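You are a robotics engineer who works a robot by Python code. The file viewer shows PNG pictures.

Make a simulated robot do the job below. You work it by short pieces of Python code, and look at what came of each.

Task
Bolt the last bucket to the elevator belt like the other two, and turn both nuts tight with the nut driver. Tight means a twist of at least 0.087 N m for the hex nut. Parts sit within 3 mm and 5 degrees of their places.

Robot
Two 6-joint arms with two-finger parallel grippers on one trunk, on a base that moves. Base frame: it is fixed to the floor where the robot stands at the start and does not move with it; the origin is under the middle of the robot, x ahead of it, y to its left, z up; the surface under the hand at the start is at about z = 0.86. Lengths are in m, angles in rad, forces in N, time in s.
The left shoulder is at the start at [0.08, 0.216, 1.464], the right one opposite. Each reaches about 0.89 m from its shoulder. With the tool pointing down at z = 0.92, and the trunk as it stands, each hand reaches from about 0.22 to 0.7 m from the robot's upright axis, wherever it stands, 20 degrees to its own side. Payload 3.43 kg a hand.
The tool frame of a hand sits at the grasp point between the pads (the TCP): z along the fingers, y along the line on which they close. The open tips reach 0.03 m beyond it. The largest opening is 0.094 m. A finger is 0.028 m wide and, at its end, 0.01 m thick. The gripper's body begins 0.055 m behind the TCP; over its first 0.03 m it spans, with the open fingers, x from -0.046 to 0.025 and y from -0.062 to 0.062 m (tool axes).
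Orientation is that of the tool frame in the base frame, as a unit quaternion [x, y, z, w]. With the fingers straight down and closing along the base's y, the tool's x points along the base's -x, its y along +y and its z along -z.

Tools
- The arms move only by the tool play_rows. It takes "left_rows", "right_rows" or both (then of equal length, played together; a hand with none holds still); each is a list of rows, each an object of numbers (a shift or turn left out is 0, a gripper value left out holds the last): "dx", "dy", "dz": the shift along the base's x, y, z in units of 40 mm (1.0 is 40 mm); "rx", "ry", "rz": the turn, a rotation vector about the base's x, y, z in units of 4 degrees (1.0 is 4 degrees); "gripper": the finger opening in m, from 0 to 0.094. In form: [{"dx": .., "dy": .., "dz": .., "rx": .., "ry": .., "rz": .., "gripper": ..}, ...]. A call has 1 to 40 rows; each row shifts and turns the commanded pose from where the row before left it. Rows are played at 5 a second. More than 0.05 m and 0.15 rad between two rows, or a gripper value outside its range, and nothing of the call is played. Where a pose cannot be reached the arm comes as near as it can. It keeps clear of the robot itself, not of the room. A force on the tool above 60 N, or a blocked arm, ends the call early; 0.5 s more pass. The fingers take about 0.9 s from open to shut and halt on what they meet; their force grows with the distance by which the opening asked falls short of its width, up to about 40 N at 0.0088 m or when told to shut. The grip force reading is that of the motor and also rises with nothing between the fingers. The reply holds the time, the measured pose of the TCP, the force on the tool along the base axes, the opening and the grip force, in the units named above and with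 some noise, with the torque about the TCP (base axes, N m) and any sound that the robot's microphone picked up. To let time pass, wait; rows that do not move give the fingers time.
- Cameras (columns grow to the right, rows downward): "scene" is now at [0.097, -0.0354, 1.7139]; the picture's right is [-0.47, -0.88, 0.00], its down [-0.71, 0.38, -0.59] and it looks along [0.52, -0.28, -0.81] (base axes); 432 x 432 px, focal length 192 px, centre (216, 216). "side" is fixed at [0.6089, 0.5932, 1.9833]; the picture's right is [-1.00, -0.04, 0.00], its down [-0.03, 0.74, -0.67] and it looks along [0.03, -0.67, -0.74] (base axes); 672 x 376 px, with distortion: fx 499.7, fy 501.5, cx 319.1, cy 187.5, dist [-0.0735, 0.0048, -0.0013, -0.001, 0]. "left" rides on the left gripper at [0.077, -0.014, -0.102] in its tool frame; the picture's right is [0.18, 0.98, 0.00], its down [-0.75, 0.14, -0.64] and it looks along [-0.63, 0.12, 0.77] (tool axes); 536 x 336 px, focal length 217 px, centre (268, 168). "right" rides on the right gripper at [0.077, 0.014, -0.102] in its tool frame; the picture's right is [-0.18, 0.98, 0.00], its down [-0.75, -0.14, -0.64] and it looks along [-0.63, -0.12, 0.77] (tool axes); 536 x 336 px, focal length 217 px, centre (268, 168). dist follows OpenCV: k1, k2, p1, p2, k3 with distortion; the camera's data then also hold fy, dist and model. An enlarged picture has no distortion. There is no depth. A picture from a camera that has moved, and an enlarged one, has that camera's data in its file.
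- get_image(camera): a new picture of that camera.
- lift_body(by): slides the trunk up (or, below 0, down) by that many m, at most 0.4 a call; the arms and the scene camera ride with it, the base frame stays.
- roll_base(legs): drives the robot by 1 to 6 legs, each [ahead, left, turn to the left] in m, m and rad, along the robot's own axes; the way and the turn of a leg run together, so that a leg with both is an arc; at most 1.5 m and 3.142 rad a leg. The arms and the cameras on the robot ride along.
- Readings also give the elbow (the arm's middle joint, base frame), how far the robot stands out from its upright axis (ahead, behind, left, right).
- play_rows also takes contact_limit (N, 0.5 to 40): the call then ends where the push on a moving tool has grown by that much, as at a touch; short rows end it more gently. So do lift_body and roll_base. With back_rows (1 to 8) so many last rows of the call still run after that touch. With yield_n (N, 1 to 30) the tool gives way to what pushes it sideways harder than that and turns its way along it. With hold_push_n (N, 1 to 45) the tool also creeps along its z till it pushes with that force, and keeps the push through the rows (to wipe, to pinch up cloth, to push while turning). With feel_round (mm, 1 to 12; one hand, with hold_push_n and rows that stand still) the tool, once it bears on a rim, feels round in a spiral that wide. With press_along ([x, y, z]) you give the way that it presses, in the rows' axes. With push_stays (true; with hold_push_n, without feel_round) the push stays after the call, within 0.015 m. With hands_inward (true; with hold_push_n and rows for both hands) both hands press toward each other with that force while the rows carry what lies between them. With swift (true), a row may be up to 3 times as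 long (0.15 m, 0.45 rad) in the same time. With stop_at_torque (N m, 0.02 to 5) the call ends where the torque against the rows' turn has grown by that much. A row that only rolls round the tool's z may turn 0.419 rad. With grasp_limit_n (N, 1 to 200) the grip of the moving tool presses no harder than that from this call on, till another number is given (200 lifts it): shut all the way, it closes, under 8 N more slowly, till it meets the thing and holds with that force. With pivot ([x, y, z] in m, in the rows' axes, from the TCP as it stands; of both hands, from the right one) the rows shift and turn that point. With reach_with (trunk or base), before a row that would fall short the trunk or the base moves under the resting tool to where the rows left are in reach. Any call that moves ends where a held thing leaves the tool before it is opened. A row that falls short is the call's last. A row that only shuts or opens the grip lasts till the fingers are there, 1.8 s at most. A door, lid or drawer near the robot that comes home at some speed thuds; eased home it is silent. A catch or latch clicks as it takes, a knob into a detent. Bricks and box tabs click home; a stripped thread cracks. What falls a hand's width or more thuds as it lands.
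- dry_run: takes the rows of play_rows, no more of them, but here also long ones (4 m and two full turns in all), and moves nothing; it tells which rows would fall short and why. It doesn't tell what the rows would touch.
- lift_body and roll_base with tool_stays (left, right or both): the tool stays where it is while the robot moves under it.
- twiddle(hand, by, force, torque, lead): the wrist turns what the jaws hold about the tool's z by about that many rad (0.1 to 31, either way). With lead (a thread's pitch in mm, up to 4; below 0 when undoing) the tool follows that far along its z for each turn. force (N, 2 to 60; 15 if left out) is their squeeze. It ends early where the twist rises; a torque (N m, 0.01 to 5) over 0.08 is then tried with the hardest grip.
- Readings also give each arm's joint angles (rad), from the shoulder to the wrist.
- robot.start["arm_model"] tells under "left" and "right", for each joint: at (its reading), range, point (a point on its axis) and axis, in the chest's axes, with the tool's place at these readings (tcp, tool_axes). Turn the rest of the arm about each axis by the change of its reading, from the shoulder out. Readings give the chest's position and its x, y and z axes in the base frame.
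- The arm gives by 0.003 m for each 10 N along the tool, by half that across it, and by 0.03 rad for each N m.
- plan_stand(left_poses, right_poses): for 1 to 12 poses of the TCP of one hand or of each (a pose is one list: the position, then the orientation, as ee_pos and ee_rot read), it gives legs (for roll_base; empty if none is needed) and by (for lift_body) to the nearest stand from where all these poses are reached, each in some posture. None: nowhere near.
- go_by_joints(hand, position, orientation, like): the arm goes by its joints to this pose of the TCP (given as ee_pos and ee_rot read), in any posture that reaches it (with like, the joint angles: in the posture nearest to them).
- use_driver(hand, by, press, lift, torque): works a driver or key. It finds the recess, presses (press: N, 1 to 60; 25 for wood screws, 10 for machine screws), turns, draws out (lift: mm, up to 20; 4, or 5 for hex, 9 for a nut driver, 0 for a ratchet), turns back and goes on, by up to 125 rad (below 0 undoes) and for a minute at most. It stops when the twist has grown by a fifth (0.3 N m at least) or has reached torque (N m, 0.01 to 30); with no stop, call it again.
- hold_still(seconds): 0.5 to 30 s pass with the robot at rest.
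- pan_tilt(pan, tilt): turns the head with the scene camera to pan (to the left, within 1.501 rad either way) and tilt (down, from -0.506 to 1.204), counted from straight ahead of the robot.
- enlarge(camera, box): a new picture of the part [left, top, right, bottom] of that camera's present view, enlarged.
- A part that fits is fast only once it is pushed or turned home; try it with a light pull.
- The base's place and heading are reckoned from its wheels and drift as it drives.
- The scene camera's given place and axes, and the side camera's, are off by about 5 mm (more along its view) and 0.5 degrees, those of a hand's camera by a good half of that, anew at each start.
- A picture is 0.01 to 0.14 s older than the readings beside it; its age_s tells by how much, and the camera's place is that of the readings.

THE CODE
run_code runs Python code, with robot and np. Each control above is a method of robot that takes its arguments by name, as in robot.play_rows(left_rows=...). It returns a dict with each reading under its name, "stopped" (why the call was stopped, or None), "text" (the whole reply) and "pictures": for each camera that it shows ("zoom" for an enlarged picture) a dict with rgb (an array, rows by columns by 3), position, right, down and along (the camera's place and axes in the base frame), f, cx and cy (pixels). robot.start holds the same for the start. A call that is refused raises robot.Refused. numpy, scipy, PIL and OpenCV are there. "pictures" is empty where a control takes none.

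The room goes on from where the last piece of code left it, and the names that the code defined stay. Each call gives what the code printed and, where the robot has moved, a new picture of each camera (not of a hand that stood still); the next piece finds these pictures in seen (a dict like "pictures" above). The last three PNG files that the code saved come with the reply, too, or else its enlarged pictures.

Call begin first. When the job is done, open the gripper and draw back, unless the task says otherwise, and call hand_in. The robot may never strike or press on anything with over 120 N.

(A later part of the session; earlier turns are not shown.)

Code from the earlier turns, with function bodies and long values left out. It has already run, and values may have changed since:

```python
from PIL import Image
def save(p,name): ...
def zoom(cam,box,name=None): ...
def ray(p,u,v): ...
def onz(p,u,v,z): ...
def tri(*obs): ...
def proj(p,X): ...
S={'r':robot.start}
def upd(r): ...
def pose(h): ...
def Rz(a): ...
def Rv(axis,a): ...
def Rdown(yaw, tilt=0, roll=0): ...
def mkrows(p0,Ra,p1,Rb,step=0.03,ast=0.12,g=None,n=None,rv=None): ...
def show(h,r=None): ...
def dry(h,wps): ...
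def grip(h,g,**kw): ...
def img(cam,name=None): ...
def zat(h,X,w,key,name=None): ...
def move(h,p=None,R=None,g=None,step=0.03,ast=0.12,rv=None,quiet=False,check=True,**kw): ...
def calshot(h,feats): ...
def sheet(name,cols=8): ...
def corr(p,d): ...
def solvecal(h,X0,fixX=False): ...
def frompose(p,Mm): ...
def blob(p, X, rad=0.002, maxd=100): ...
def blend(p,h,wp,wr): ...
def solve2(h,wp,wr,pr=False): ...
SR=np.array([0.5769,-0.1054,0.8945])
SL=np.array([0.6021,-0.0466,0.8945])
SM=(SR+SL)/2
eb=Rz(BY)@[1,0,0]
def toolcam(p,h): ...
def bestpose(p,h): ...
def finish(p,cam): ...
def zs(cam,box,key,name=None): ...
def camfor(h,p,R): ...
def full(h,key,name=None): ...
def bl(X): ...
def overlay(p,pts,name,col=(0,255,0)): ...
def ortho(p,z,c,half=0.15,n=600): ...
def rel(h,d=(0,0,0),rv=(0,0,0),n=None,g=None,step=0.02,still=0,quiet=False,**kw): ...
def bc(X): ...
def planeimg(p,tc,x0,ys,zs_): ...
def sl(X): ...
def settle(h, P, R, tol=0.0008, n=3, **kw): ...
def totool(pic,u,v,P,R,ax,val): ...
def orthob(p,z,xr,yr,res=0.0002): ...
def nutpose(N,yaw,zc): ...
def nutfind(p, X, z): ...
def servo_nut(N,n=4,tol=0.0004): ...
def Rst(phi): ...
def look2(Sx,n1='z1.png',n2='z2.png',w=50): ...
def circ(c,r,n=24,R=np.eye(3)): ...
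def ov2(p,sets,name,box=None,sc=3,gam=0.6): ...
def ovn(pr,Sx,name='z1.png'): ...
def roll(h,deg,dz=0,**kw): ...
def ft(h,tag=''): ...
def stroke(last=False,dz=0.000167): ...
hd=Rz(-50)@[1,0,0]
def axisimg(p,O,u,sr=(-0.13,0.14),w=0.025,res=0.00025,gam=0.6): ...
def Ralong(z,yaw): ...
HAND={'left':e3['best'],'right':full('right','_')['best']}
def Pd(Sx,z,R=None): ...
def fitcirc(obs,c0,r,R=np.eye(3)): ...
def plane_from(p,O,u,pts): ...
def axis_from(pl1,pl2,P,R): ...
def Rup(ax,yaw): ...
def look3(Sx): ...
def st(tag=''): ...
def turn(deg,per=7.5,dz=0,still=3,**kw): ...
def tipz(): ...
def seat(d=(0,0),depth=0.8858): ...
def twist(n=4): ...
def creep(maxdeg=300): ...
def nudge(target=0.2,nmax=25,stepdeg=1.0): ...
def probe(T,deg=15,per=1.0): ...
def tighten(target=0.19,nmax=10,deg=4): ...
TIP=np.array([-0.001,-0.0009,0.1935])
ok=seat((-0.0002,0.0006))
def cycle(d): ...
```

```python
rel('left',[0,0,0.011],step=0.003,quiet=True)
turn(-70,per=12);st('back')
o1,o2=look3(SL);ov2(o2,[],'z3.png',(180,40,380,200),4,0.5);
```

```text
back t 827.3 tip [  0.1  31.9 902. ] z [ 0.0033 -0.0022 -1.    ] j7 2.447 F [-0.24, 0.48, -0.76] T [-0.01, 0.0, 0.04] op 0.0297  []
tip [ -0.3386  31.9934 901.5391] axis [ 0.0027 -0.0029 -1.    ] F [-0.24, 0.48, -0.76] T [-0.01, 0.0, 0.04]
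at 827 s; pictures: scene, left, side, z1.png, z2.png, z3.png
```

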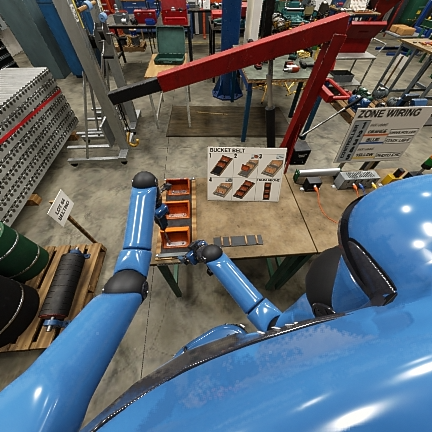

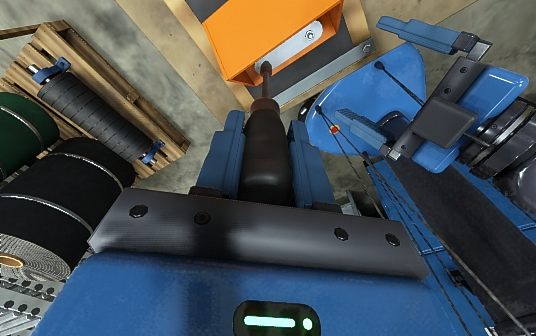

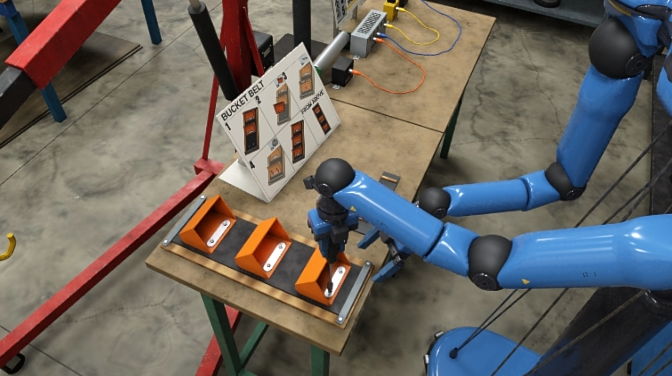

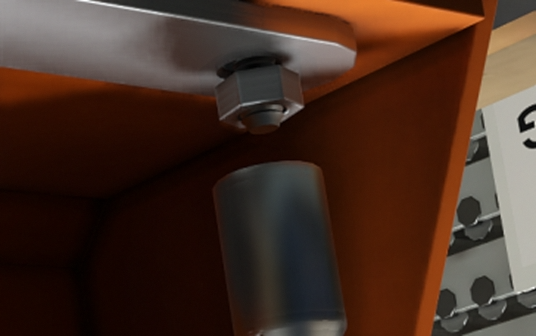

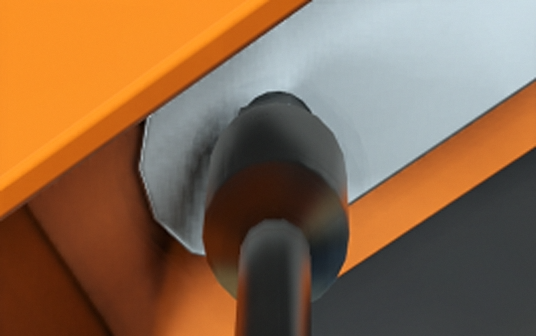

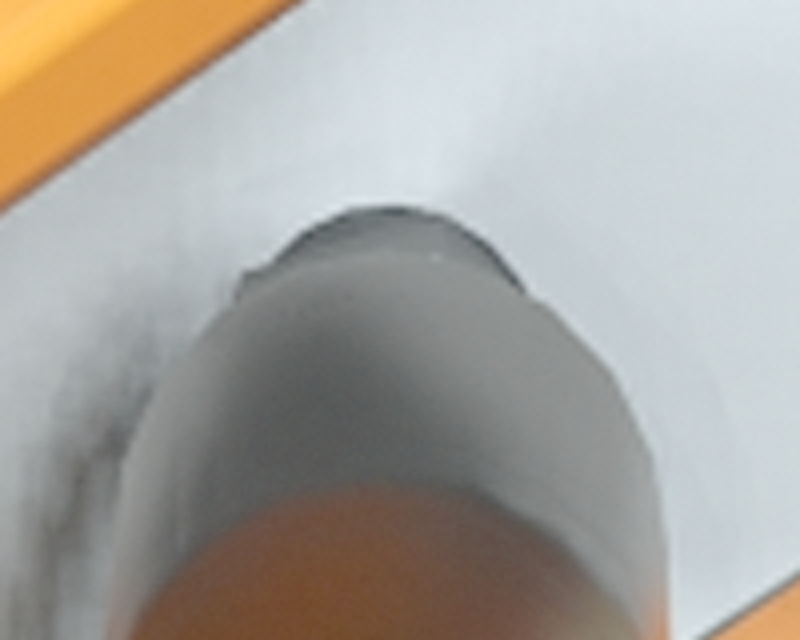

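```python
def seat(d=(0,0),depth=0.8860,tries=(0,5,-10,15,-20)):
    rel('left',[d[0],d[1],-(tipz()-0.8950)],n=2,still=2,contact_limit=3,quiet=True)
    for a in tries:
        if a:
            rel('left',[0,0,0.002],n=1,quiet=True);turn(a,per=5,still=1)
        r=upd(robot.play_rows(left_rows=mkrows(np.zeros(3),np.eye(3),[0,0,-(tipz()-depth)],None,step=0.001,rv=np.zeros(3))+[{'dx':0.0}]*2,contact_limit=3));st('seat %d'%a)
        if tipz()<0.8882: return True
    return False
turn(-14,per=5)
ok=seat((0.0002,0.0));print(ok)
o1,o2=look3(SL)
```

```text
seat 0 t 831.0 tip [  1.8  33.5 892.2] z [ 0.0036 -0.0018 -1.    ] j7 2.693 F [-0.2, -0.2, -1.4] T [-0.02, 0.0, -0.03] op 0.0297 stopped in row 4 (left hand): the force on the tool changed by as much as was asked; the commanded pose now lies on the row's line, as far along as the tool got []
seat 5 t 833.8 tip [ -0.1  30.6 892.9] z [-0.0002 -0.0045 -1.    ] j7 2.608 F [-0.1, -1.2, -1.0] T [0.05, 0.03, 0.01] op 0.0297 stopped in row 5 (left hand): the force on the tool changed by as much as was asked; the commanded pose now lies on the row's line, as far along as the tool got []
seat -10 t 836.4 tip [ -0.2  32.9 892.6] z [-0.0008 -0.0018 -1.    ] j7 2.777 F [0.2, -0.7, -0.4] T [0.0, -0.04, 0.0] op 0.0297 stopped in row 5 (left hand): the force on the tool changed by as much as was asked; the commanded pose now lies on the row's line, as far along as the tool got []
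seat 15 t 839.7 tip [  0.3  31.9 892.4] z [-0.0027 -0.0007 -1.    ] j7 2.520 F [0.4, -0.3, -0.7] T [0.0, -0.02, 0.04] op 0.0297 stopped in row 5 (left hand): the force on the tool changed by as much as was asked; the commanded pose now lies on the row's line, as far along as the tool got []
seat -20 t 843.0 tip [  0.7  31.6 891.9] z [ 0.0004 -0.0045 -1.    ] j7 2.869 F [0.7, -0.9, -1.9] T [-0.02, 0.0, -0.02] op 0.0297 stopped in row 5 (left hand): the force on the tool changed by as much as was asked; the commanded pose now lies on the row's line, as far along as the tool got []
False
tip [  0.0775  30.8197 892.2449] axis [ 0.001  -0.0037 -1.    ] F None T [-0.02, 0.0, -0.02]
at 843 s; pictures: scene, left, side, z1.png, z2.png
```

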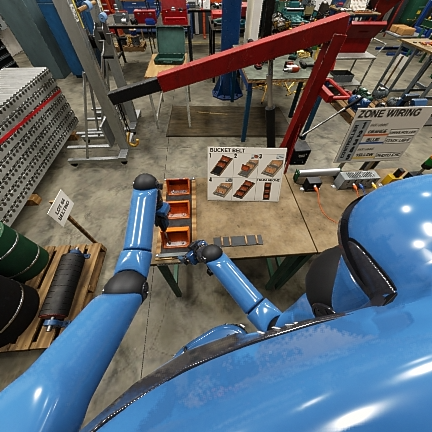

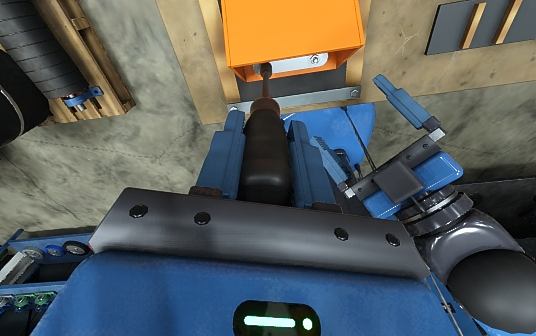

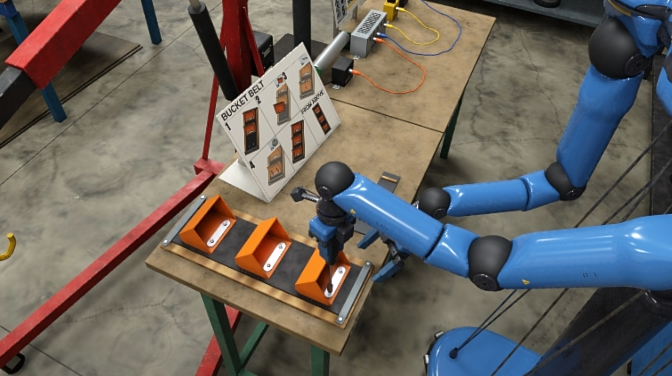

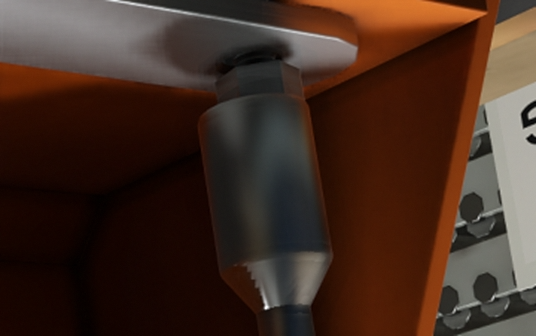

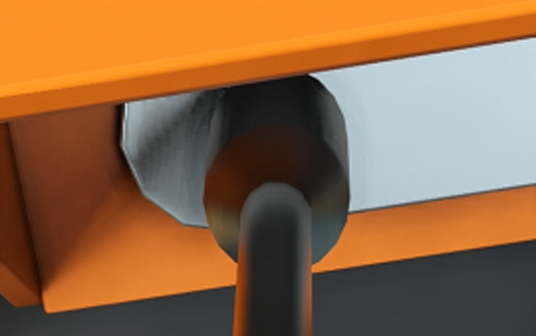

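```python
rel('left',[0,0,0.004],step=0.002,quiet=True)
turn(np.degrees(S['r']['left_joint angles'][6]-2.72),per=5);st('hover')
q=zs('left',[245,45,335,101],'q');ov2(q,[(circ(SR,0.002),(255,0,0)),(circ(q['best'][0]+q['best'][1]@TIP,0.007),(0,255,0))],'z1.png',None,2,0.7)
o1=zat('right',SL+[0,0,0.006],60,'o1','z2.png')
```

```text
hover t 844.8 tip [ -0.6  31.1 897.4] z [ 0.0019 -0.0053 -1.    ] j7 2.717 F [0.25, 0.14, -1.33] T [0.01, 0.01, 0.01] op 0.0297  []
at 845 s; pictures: scene, left, side, z1.png, z2.png
```

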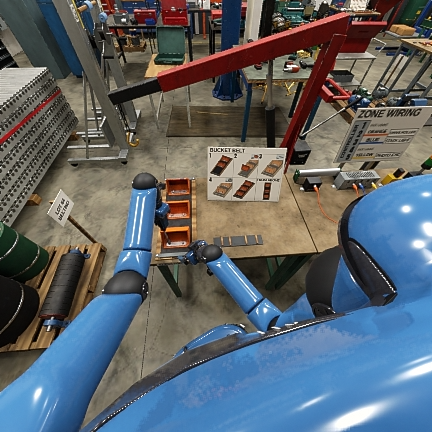

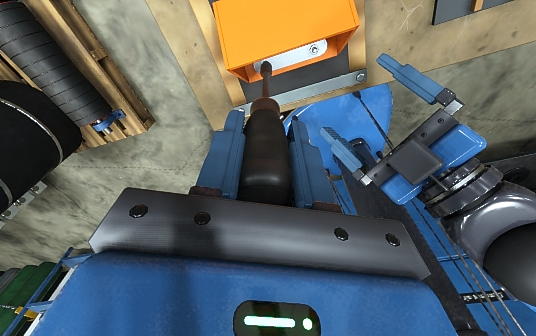

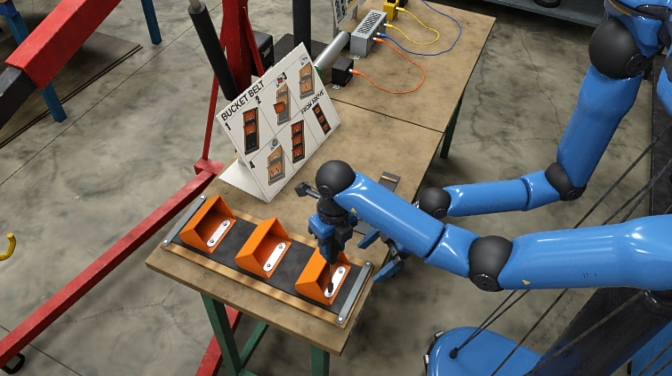

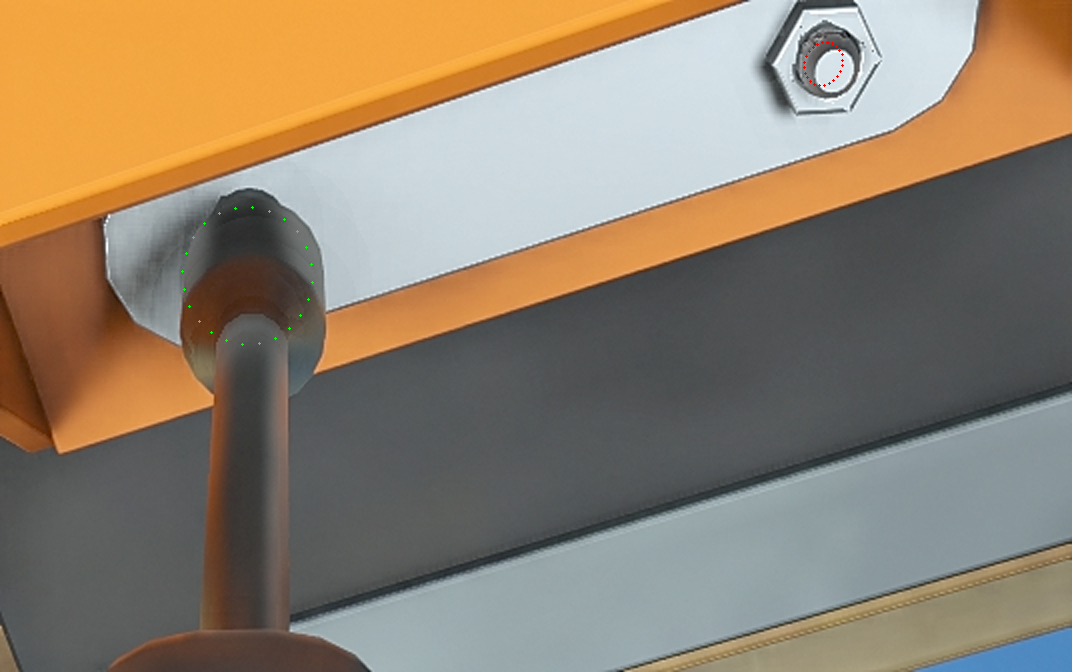

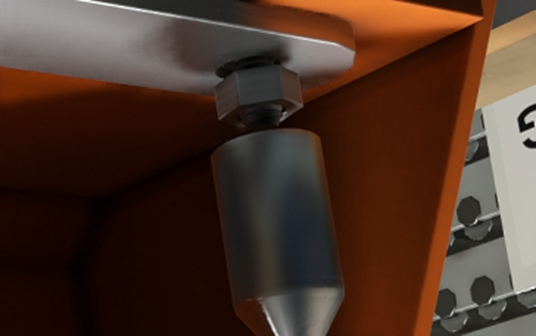

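```python
Pl,Rl=q['best'];TIP=totool(q,253.5/2,271/2,Pl,Rl,2,0.1935)/1000;print(TIP)
def tiperr(target=SL,mark=SR):
    p=zat('left',mark,60,'q2');b=blob(p,mark,maxd=30)
    if b is None: print('no mark');return None
    e=onz(p,*b[1],mark[2])-mark;P,R=p['best'];d=target-(P+R@TIP-e);d[2]=0
    print('   mark err',(e*1000).round(1),'to go',(d*1000).round(2),'tipz %.4f'%(P+R@TIP)[2]);return d
def centre(zh=0.8940,n=6,tol=0.00045):
    for i in range(n):
        d=tiperr()
        if d is None: return False
        dz=zh-tipz()
        if np.linalg.norm(d)<tol and abs(dz)<0.001: return True
        rel('left',d*0.7+[0,0,dz if abs(dz)>=0.001 else 0],n=1,still=3,quiet=True)
    return False
print(centre())
o1=zat('right',SL+[0,0,0.006],60,'o1','z2.png')
r=upd(robot.play_rows(left_rows=[{'dx':0.0}]*12,hold_push_n=2.5));st('push');tiperr()
o1=zat('right',SL+[0,0,0.006],60,'o1','z1.png')
```

```text
[-0.0003 -0.0004  0.1935]
   mark err [-1.3 -0.5  0. ] to go [0.33 0.43 0.  ] tipz 0.8973
   mark err [-0.7 -0.4  0. ] to go [0.04 0.37 0.  ] tipz 0.8935
True
push t 848.3 tip [ -0.4  32.5 884.9] z [ 0.0018 -0.0009 -1.    ] j7 2.719 F [-0.06, 0.46, -0.16] T [0.14, -0.02, -0.02] op 0.0297  []
   mark err [-0.1  0.1  0. ] to go [-0.51  0.28  0.  ] tipz 0.8851
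at 848 s; pictures: scene, left, side, z2.png, z1.png
```

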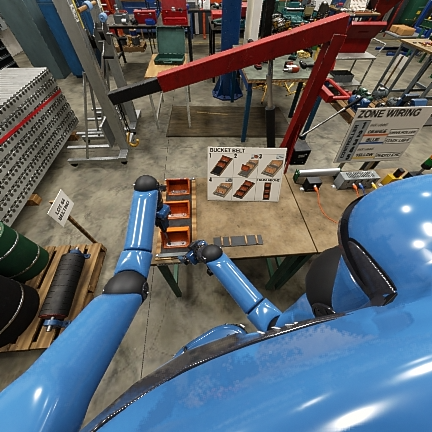

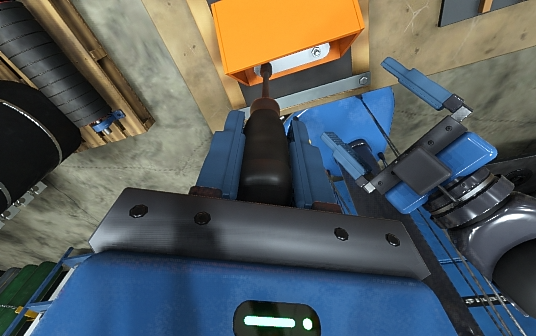

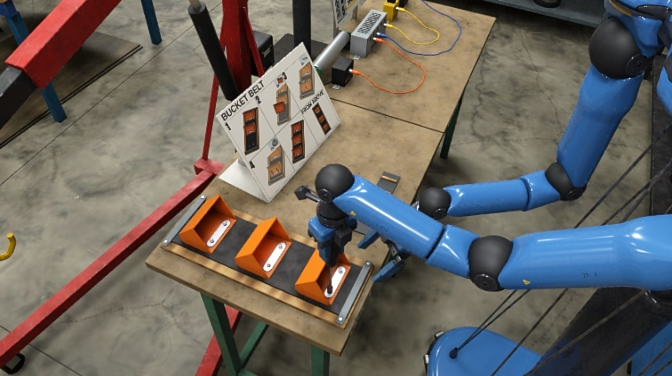

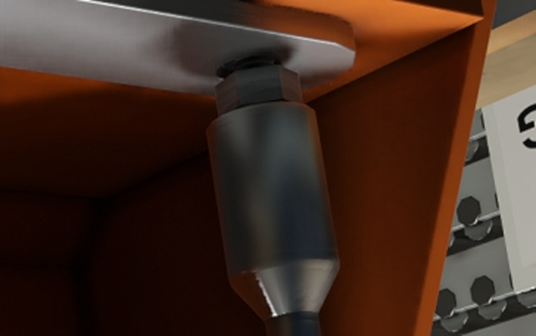

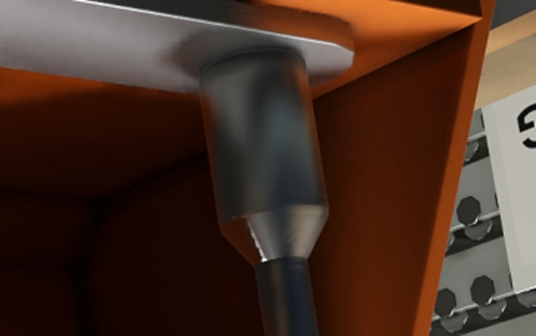

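```python
def cycle2():
    rel('left',[0,0,0.0007],n=1,still=1,quiet=True)
    turn(300,stop_at_torque=0.1);st('cw')
    if S['r']['stopped']: return 'torque'
    rel('left',[0,0,0.011],step=0.003,contact_limit=5,quiet=True)
    turn(-301,per=16);st('back')
    if not centre(zh=0.8935): return 'not centred'
    upd(robot.play_rows(left_rows=[{'dx':0.0}]*12,hold_push_n=2.5));st('push')
    return 'ok' if tipz()<0.887 else 'not seated'
for i in range(2):
    res=cycle2();print(res)
    if res!='ok':break
o1,o2=look3(SL)
```

```text
cw t 858.2 tip [ -0.6  32.1 885. ] z [ 0.0021 -0.0018 -1.    ] j7 -2.520 F [-0.63, 0.72, -1.67] T [0.13, 0.16, 0.01] op 0.0297  []
back t 864.1 tip [  0.3  30.5 895.8] z [ 0.0001 -0.0045 -1.    ] j7 2.735 F [-0.22, -0.09, -1.33] T [-0.02, -0.01, 0.01] op 0.0297  []
   mark err [-0.2 -1.   0. ] to go [-0.37  0.63  0.  ] tipz 0.8962
   mark err [ 0.1 -0.8  0. ] to go [-0.79  0.69  0.  ] tipz 0.8940
   mark err [-0.1 -0.6  0. ] to go [-0.29  0.18  0.  ] tipz 0.8948
   mark err [-0.6 -0.1  0. ] to go [ 0.11 -0.19  0.  ] tipz 0.8942
   mark err [-0.3 -0.3  0. ] to go [-0.28 -0.06  0.  ] tipz 0.8911
   mark err [-0.5 -0.4  0. ] to go [ 0.94 -0.22  0.  ] tipz 0.8936
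not centred
tip [  0.3324  30.6681 893.8514] axis [-0.0012 -0.0039 -1.    ] F [0.24, 0.29, -1.15] T [-0.01, 0.0, 0.02]
at 870 s; pictures: scene, left, side, z1.png, z2.png
```

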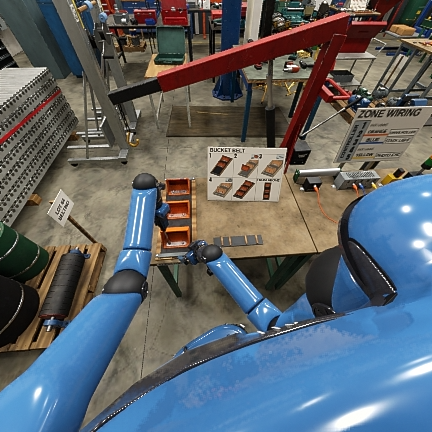

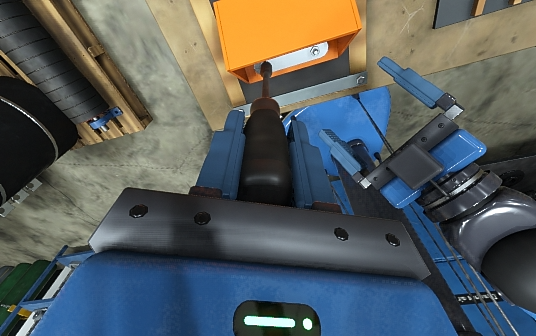

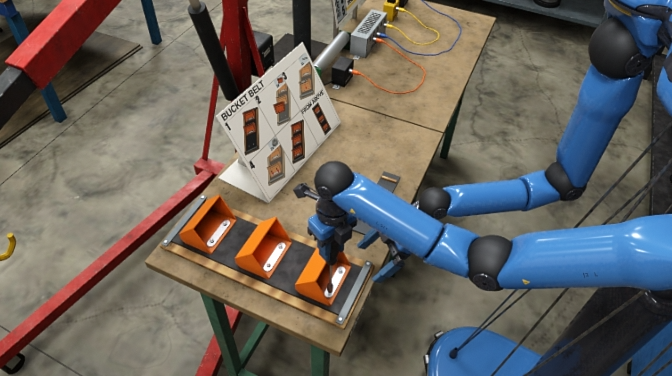

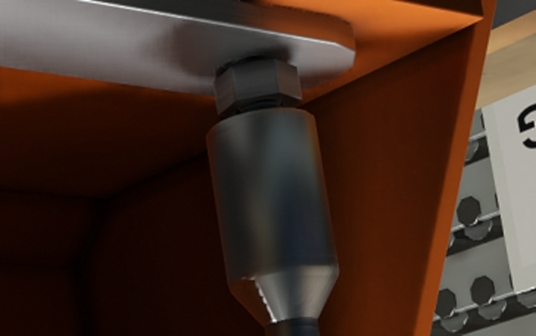

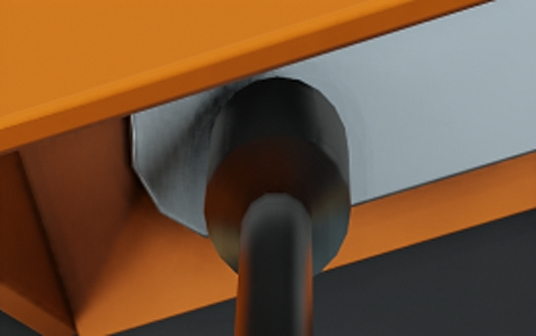

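```python
def centre(zh=0.8938,n=8,tol=0.0005,**kw):
    for i in range(n):
        d=tiperr(**kw)
        if d is None: return False
        dz=zh-tipz()
        if np.linalg.norm(d)<tol and abs(dz)<0.002: return True
        rel('left',d*0.7+[0,0,dz if abs(dz)>=0.002 else 0],n=1,still=3,quiet=True)
    return False
def seat2(**kw):
    for a in (0,3,-6):
        if a: rel('left',[0,0,0.0025],n=1,quiet=True);turn(a,per=5,still=1)
        if not centre(**kw): return False
        upd(robot.play_rows(left_rows=[{'dx':0.0}]*12,hold_push_n=2.5));st('push')
        if tipz()<0.8872: return True
    return False
def cycle2():
    rel('left',[0,0,0.0007],n=1,still=1,quiet=True)
    turn(300,stop_at_torque=0.1);st('cw')
    if S['r']['stopped']: return 'torque'
    rel('left',[0,0,0.011],step=0.003,contact_limit=5,quiet=True)
    turn(-300,per=16);st('back')
    return 'ok' if seat2() else 'not seated'
if seat2():
    for i in range(3):
        res=cycle2();print(res)
        if res!='ok':break
o1,o2=look3(SL)
```

```text
mark err [-0.5 -1.   0. ] to go [-0.31  0.37  0.  ] tipz 0.8939
push t 872.1 tip [  0.3  32.9 885.5] z [ 0.0018 -0.0008 -1.    ] j7 2.733 F [-0.11, 0.34, -0.04] T [0.05, -0.01, 0.0] op 0.0297  []
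cw t 881.7 tip [  0.2  32.4 884.8] z [ 0.0002 -0.002  -1.    ] j7 -2.501 F [-0.39, 0.02, 0.95] T [0.0, -0.03, -0.01] op 0.0297  []
back t 887.6 tip [  0.7  32.2 896. ] z [-0.0007 -0.0063 -1.    ] j7 2.735 F [-0.19, -0.02, -1.01] T [0.0, -0.03, 0.01] op 0.0297  []
   mark err [ 0.2 -0.   0. ] to go [-0.02  0.13  0.  ] tipz 0.8960
   mark err [-0.8 -1.   0. ] to go [-0.42  0.06  0.  ] tipz 0.8948
push t 891.1 tip [  0.9  33.3 884.9] z [-0.0008 -0.0018 -1.    ] j7 2.735 F [-0.08, 0.1, -0.38] T [0.09, 0.02, 0.0] op 0.0297  []
ok
cw t 897.1 tip [ -0.5  32.1 886.2] z [ 0.0035  0.0028 -1.    ] j7 -0.396 F [0.3, 0.5, -0.6] T [-0.04, -0.1, -0.01] op 0.0297 stopped in row 25 (left hand): the torque grew by the amount asked; the commanded pose is now the measured one []
torque
tip [ -0.6054  31.9127 885.9303] axis [ 0.004   0.0024 -1.    ] F None T [-0.04, -0.1, -0.01]
at 897 s; pictures: scene, left, side, z1.png, z2.png
```

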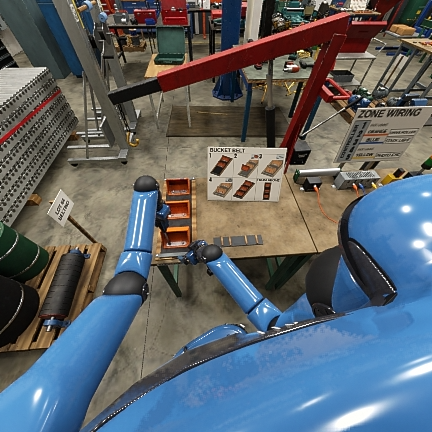

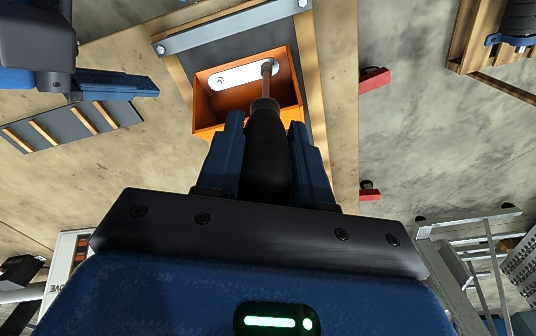

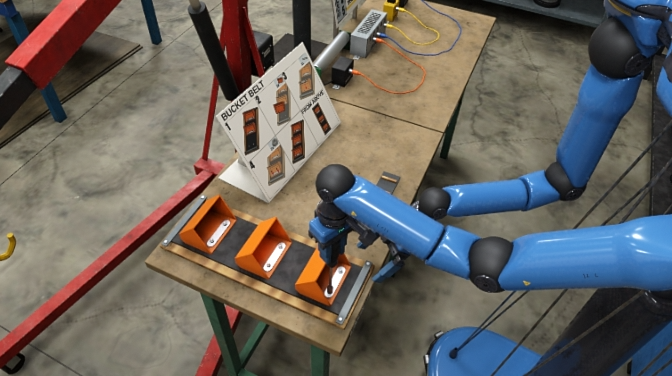

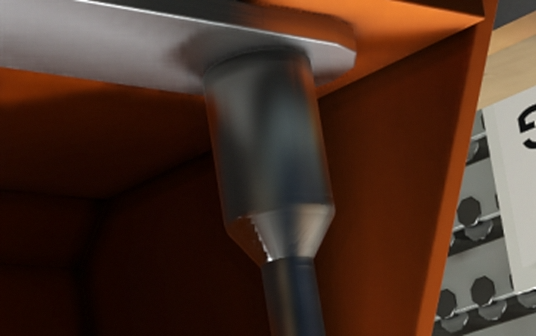

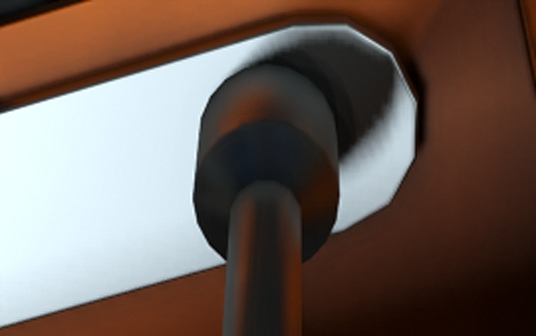

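```python
LOG=[]
def tighten(target=0.19,nmax=15,deg=8):
    h=[]
    for i in range(nmax):
        if S['r']['left_joint angles'][6]<-2.75: print('wrist end');return False
        r=turn(deg,per=1.15,still=0,stop_at_torque=0.3);h.append(r['left_wrist_torque'][2])
        print('j7',r['left_joint angles'][6],'T',r['left_wrist_torque'],'F',r['left_wrist_force'],'tipz %.4f'%tipz(),r['stopped'] or '',[l for l in r['text'].split('\n') if 'sound' in l or 'heard' in l or 'crack' in l])
        if (len(h)>=2 and np.mean(h[-2:])>=target) or r['stopped']: return True
    return False
print(tighten())
```

```text
j7 -0.531 T [0.02, 0.03, 0.08] F [1.1, 1.2, 1.6] tipz 0.8863  []
j7 -0.668 T [0.03, 0.06, 0.12] F [-1.2, 0.4, 0.6] tipz 0.8861  []
j7 -0.806 T [-0.03, 0.03, 0.12] F [0.1, 0.4, -1.9] tipz 0.8859  []
j7 -0.944 T [0.11, 0.0, 0.12] F [0.9, -0.1, -2.3] tipz 0.8852  []
j7 -1.087 T [0.06, 0.14, 0.13] F [-0.8, 0.1, -1.6] tipz 0.8855  []
j7 -1.225 T [0.1, 0.03, 0.1] F [-0.7, 1.2, -2.4] tipz 0.8856  []
j7 -1.361 T [0.21, 0.12, 0.14] F [-1.1, 1.4, -1.9] tipz 0.8850  []
j7 -1.506 T [0.28, 0.08, 0.18] F [-0.3, 1.3, 0.6] tipz 0.8861  []
j7 -1.642 T [0.23, 0.04, 0.13] F [0.2, 1.2, 0.2] tipz 0.8865  []
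j7 -1.784 T [0.2, 0.04, 0.23] F [0.1, 1.0, -2.0] tipz 0.8857  []
j7 -1.925 T [0.3, 0.06, 0.19] F [0.3, 1.6, -0.3] tipz 0.8863  []
True
at 916 s; pictures: scene, left, side
```

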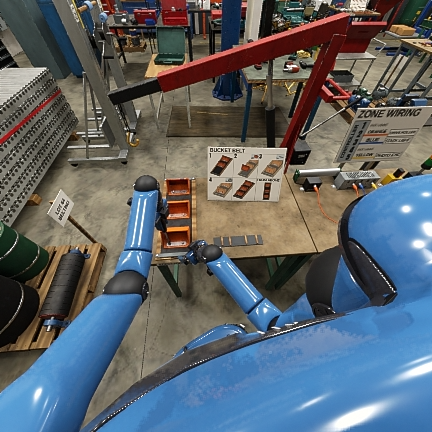

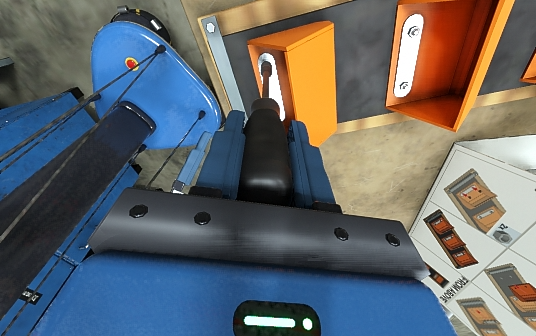

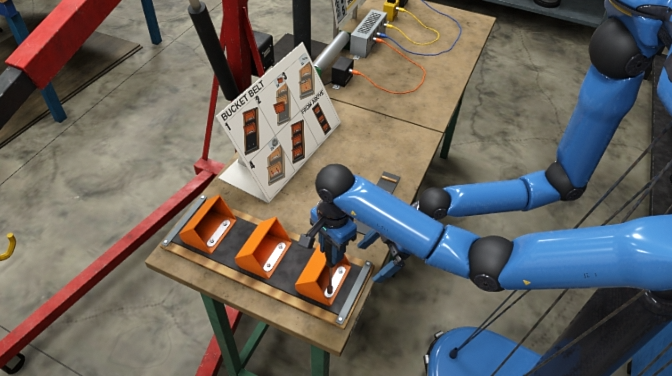

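```python
turn(-1.5,per=1.5,still=1)
rel('left',[0,0,0.03],step=0.003,contact_limit=6,quiet=True);st('up')
o5=zat('right',SM+[0,0,0.0],100,'o5','z3.png')
R=Rdown(-53)
move('left',Pd(SM,0.915,R),R,step=0.012,contact_limit=4,quiet=True)
move('left',Pd(SR,0.912,R),R,step=0.012,contact_limit=4,quiet=True);st('over R')
upd(robot.hold_still(seconds=0.5))
q=zs('left',[245,35,335,91],'q');ov2(q,[(circ(SL,0.002),(255,0,0)),(circ(q['best'][0]+q['best'][1]@TIP,0.007),(0,255,0))],'z1.png',None,2,0.7);
```

```text
up t 919.5 tip [  1.   30.9 914.8] z [ 0.0023 -0.0056 -1.    ] j7 -1.901 F [0.2, -0.8, -0.2] T [0.0, -0.02, -0.01] op 0.0297  []
over R t 924.2 tip [  0.7 -30.7 911.4] z [ 0.0009 -0.0072 -1.    ] j7 -0.356 F [0.0, 0.6, -1.3] T [-0.03, 0.02, 0.01] op 0.0297  []
at 925 s; pictures: scene, left, side, z3.png, z1.png
```

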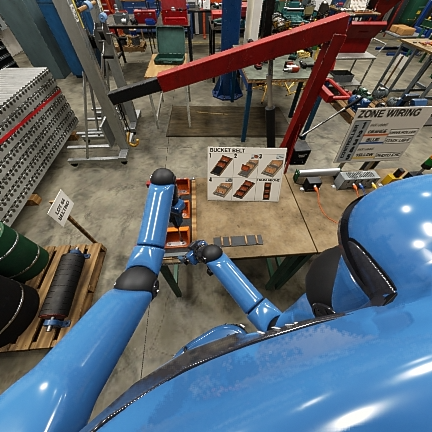

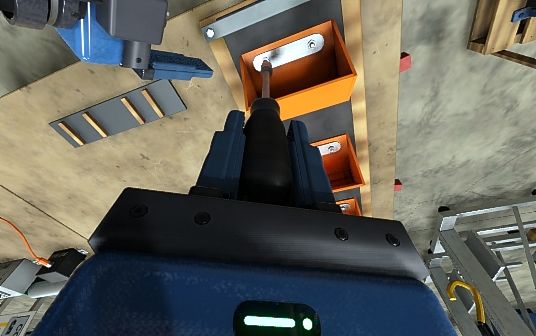

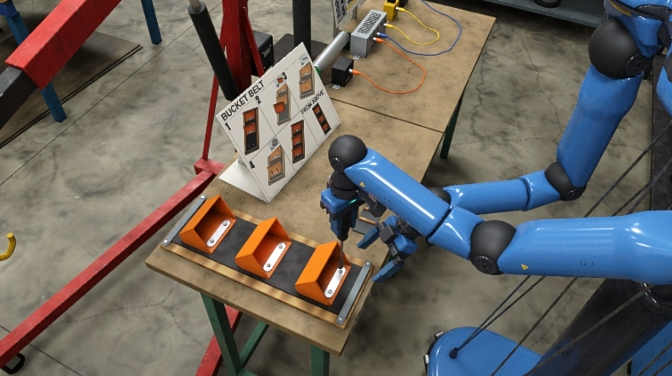

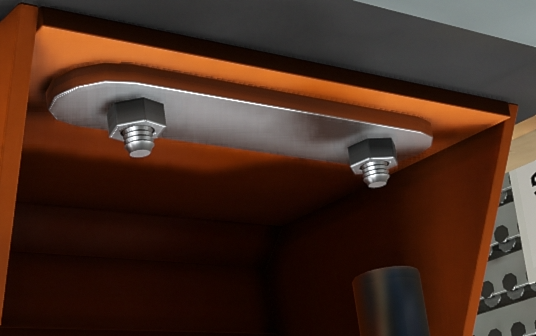

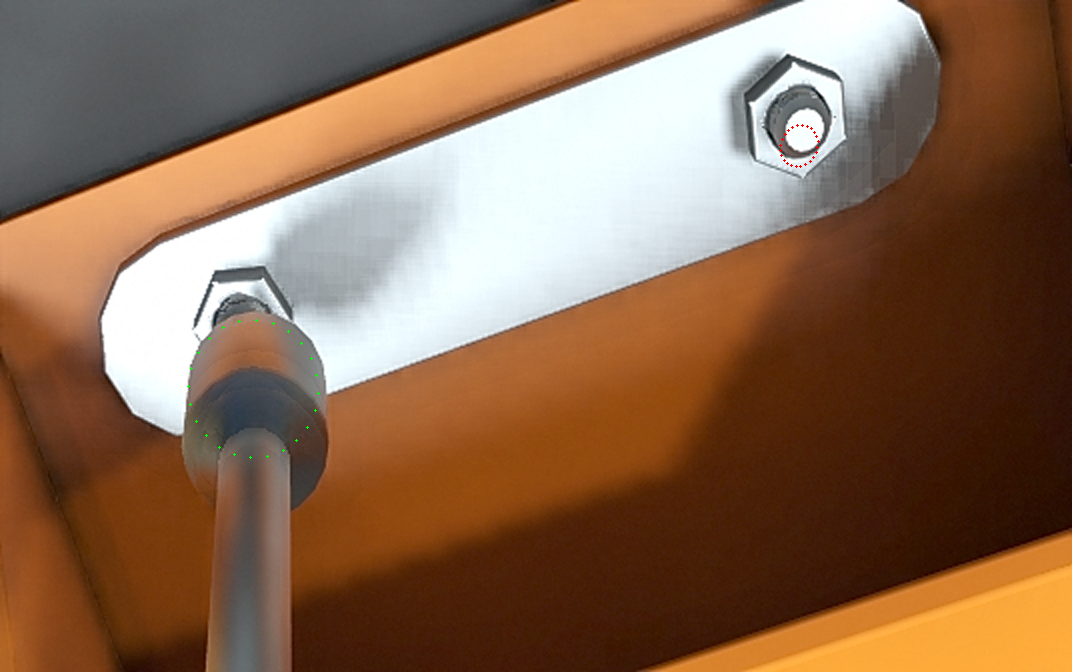

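```python
Pl,Rl=q['best'];TIP=totool(q,256/2,381/2,Pl,Rl,2,0.1935)/1000;print(TIP)
turn(-3.5,per=3.5,still=1)
rel('left',[0,0,-0.012],step=0.003,contact_limit=3,still=2,quiet=True)
ok=seat2(target=SR,mark=SL);print(ok)
if ok:
    rel('left',[0,0,0.0007],n=1,still=1,quiet=True)
    print(tighten(0.17,5,deg=5))
o1,o2=look3(SR)
```

```text
[ 0.0007 -0.0003  0.1935]
   mark err [-0.7  0.4  0. ] to go [-0.59 -1.33  0.  ] tipz 0.8988
   mark err [-0.5 -0.4  0. ] to go [-0.59  0.35  0.  ] tipz 0.8936
   mark err [-0.5 -0.3  0. ] to go [ 0.02 -0.05  0.  ] tipz 0.8938
push t 931.0 tip [ -0.6 -33.9 886.7] z [-0.0034 -0.0073 -1.    ] j7 -0.297 F [-0.02, -0.01, -0.29] T [0.06, 0.13, -0.03] op 0.0297  []
True
j7 -0.37 T [0.03, 0.15, 0.13] F [-1.0, 0.5, 0.8] tipz 0.8855  []
j7 -0.464 T [-0.04, 0.16, 0.19] F [-1.9, -0.8, 0.1] tipz 0.8855  []
j7 -0.55 T [-0.08, 0.08, 0.2] F [-0.4, -1.4, -1.6] tipz 0.8848  []
True
tip [ -1.3407 -32.481  885.1512] axis [-0.0035 -0.0053 -1.    ] F None T [-0.08, 0.08, 0.2]
at 935 s; pictures: scene, left, side, z1.png, z2.png
```

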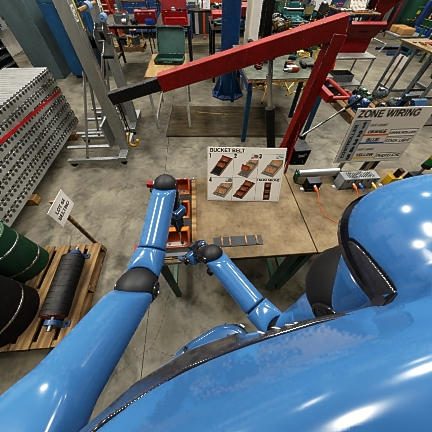

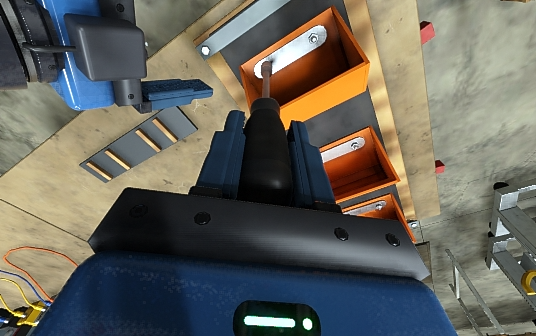

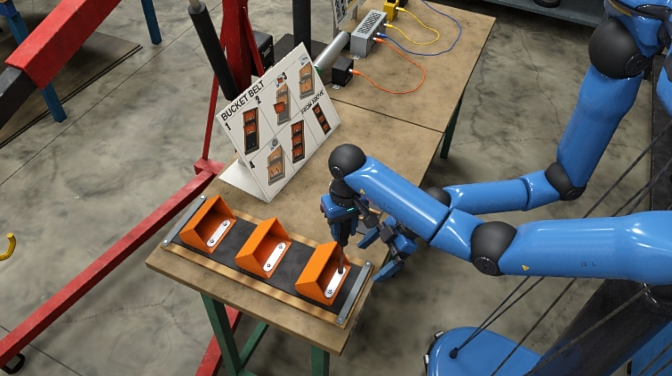

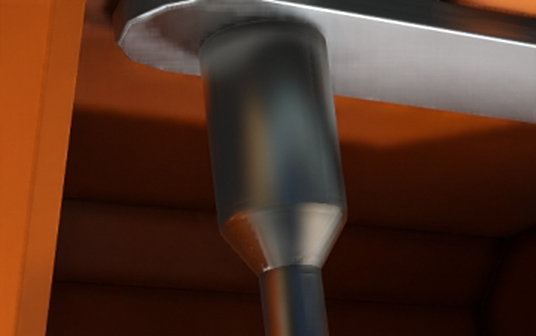

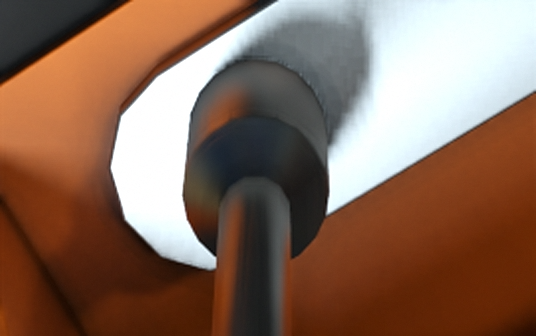

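```python
turn(-1.5,per=1.5,still=1)
rel('left',[0,0,0.015],step=0.003,contact_limit=6,quiet=True)
rel('left',-0.01*eb+[0,0,0.03],step=0.008,contact_limit=6,quiet=True);st('up')
o5=zat('right',SM+[0,0,0.0],100,'o5','z3.png')
PRh,RRh=HAND['right'];PLh,RLh=HAND['left']
move('right',[0.47,-0.29,1.03],Rdown(35,45),g=0.055,quiet=True)
move('right',PRh-0.07*RRh[:,2],RRh,quiet=True)
move('left',Pd(SR-0.04*eb,0.935,RLh),RLh,step=0.015,quiet=True)
move('left',PLh+[0,0,0.02],RLh,step=0.02,quiet=True)
move('left',PLh,RLh,step=0.01,quiet=True)
settle('left',PLh,RLh,n=2);settle('right',PRh-0.07*RRh[:,2],RRh,n=2)
e4=zs('right',[170,0,370,200],'e4','z2.png');e3=zs('left',[200,50,340,215],'e3');Pl,Rl=e3['best']
Image.fromarray(np.vstack([axisimg(e3,Pl,Rl[:,2],(-0.06,0.21)),axisimg(e4,Pl,Rl[:,2],(-0.06,0.21))])).save('z1.png')
```

```text
up t 940.0 tip [-11.9 -32.9 929.1] z [-0.0004 -0.0045 -1.    ] j7 -0.522 F [0.3, -0.1, -0.7] T [0.04, -0.02, 0.02] op 0.0297  []
left left over mm [-0.6653 -1.6134 -1.5051] deg [ 0.0296 -0.0969 -0.1244]
right left over mm [ 0.4968 -0.5658 -0.0831] deg [-0.1314  0.0466  0.2171]
down in picture = [-0.6487 -0.761   0.0056]
down in picture = [ 0.5791 -0.8153 -0.0006]
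at 952 s; pictures: scene, right, left, side, z3.png, z2.png, z1.png
```

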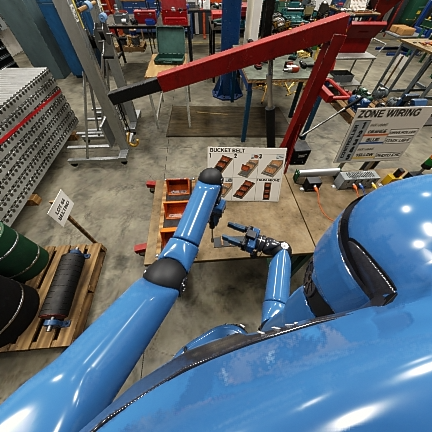

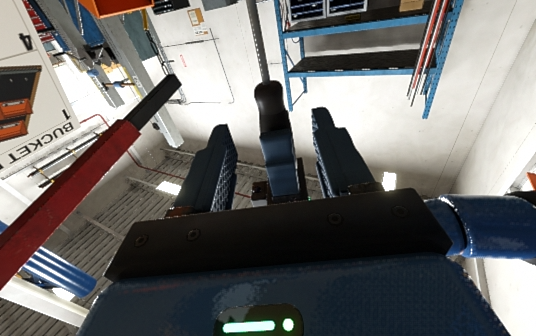

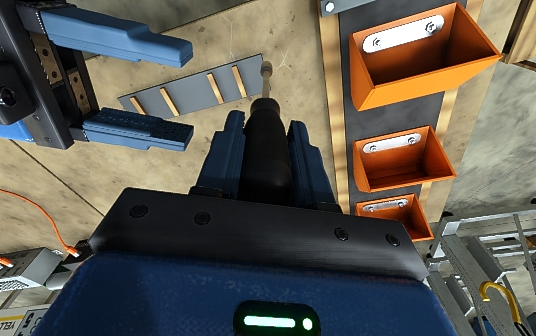

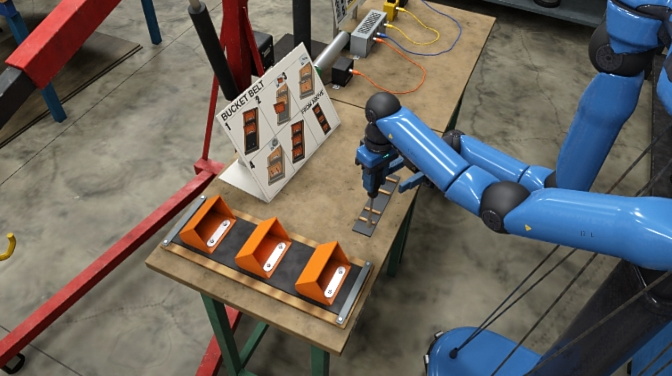

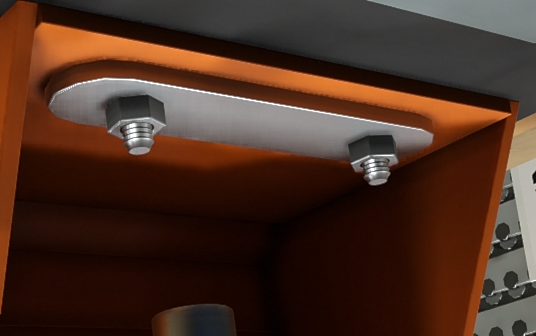

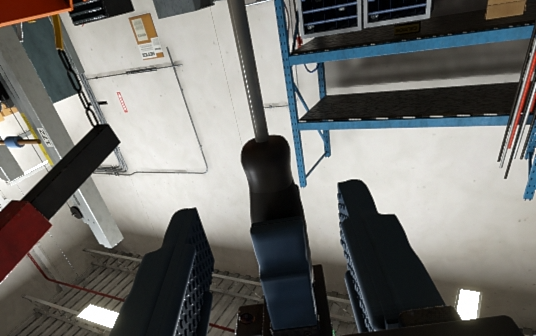

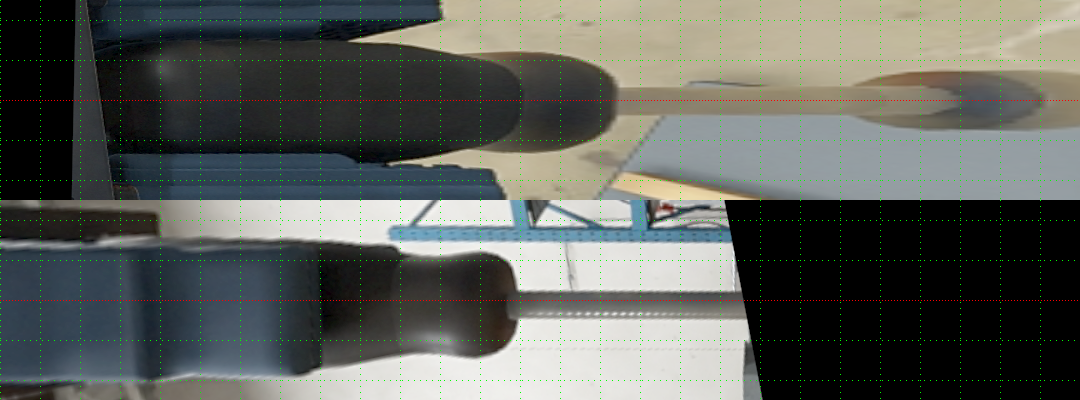

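```python
tgt=PRh+(Pl-PLh)
move('right',tgt,RRh,step=0.01,contact_limit=4)
settle('right',tgt,RRh,n=2,contact_limit=4)
grip('right',0.036);grip('right',0.0,grasp_limit_n=200)
upd(robot.hold_still(seconds=0.5));show('left');show('right')
if 0.024<S['r']['right_opening']<0.030 and S['r']['right_gripper_force']>30:
    grip('left',0.036);grip('left',0.07)
    rel('left',[0,0,0.012],step=0.004,contact_limit=4,quiet=True)
    move('left',PLh-0.055*hd+[0,0,0.012],Rdown(-50,4),step=0.012,contact_limit=4,quiet=True)
    move('left',PLh-0.11*hd+[0,0,0.012],Rdown(-50,15),quiet=True)
    move('left',PLh-0.20*hd,Rdown(-50,35),quiet=True)
    upd(robot.hold_still(seconds=0.5))
    e1=zs('left',[200,70,310,210],'e1');e2=zs('right',[200,0,340,210],'e2')
    Pr,Rr=e2['best'];O=Pr+Rr@np.array([0.019,0,0.0185])
    Image.fromarray(np.vstack([axisimg(e1,O,Rr[:,0]),axisimg(e2,O,Rr[:,0])])).save('z1.png')
```

```text
right t 955.4 p [ 0.4892 -0.2424  1.0592] z [0.7715 0.6362 0.0086] yaw 39.5 F [-0.5, 0.3, -0.3] T [0.04, 0.02, -0.01] open 0.0548 gf 0.0 stop None
   q [0.559, -0.141, 0.0, 1.595, 1.618, -1.251, -1.693]
right left over mm [ 0.2312 -0.68   -0.1202] deg [-0.1849  0.0029 -0.35  ]
right t 956.7 p [ 0.4888 -0.2426  1.0589] z [ 0.7715  0.6362 -0.0013] yaw 39.5 F [-0.4, 0.5, -0.1] T [0.0, 0.01, 0.02] open 0.0361 gf 0.1 stop None
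   q [0.559, -0.143, 0.0, 1.602, 1.607, -1.251, -1.689]
right t 957.5 p [ 0.4905 -0.2435  1.0582] z [0.7724 0.6352 0.0064] yaw 39.4 F [1.3, -1.3, -0.3] T [0.04, -0.01, -0.03] open 0.0268 gf 40.1 stop None
   q [0.559, -0.141, 0.0, 1.592, 1.618, -1.251, -1.695]
left t 958.0 p [ 0.5037 -0.2318  1.1107] z [-0.0045 -0.0001 -1.    ] yaw -49.5 F [-3.1, 1.9, -0.5] T [0.06, 0.07, 0.04] open 0.0297 gf 34.8 stop None
   q [-0.812, 0.857, 0.0, 0.92, 0.005, -1.782, -0.054]
right t 958.0 p [ 0.4905 -0.2434  1.0581] z [0.7724 0.6352 0.0064] yaw 39.4 F [1.6, -1.6, 0.2] T [0.05, 0.03, -0.04] open 0.0268 gf 40.4 stop None
   q [0.559, -0.141, 0.0, 1.592, 1.618, -1.251, -1.695]
left t 958.8 p [ 0.5041 -0.2321  1.1106] z [-0.0045 -0.0001 -1.    ] yaw -49.5 F [-0.2, -0.6, 0.2] T [-0.04, 0.0, -0.02] open 0.0357 gf 0.1 stop None
   q [-0.812, 0.86, 0.0, 0.915, 0.005, -1.778, -0.054]
left t 959.8 p [ 0.504  -0.232   1.1107] z [-0.0063  0.0007 -1.    ] yaw -49.5 F [0.8, -0.3, -0.3] T [0.0, 0.0, -0.02] open 0.0701 gf 0.0 stop None
   q [-0.812, 0.859, 0.0, 0.916, 0.005, -1.78, -0.054]
down in picture = [-0.7338 -0.6793 -0.0064]
down in picture = [ 0.5575 -0.8302 -0.0047]
at 967 s; pictures: scene, right, left, side, z1.png
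```

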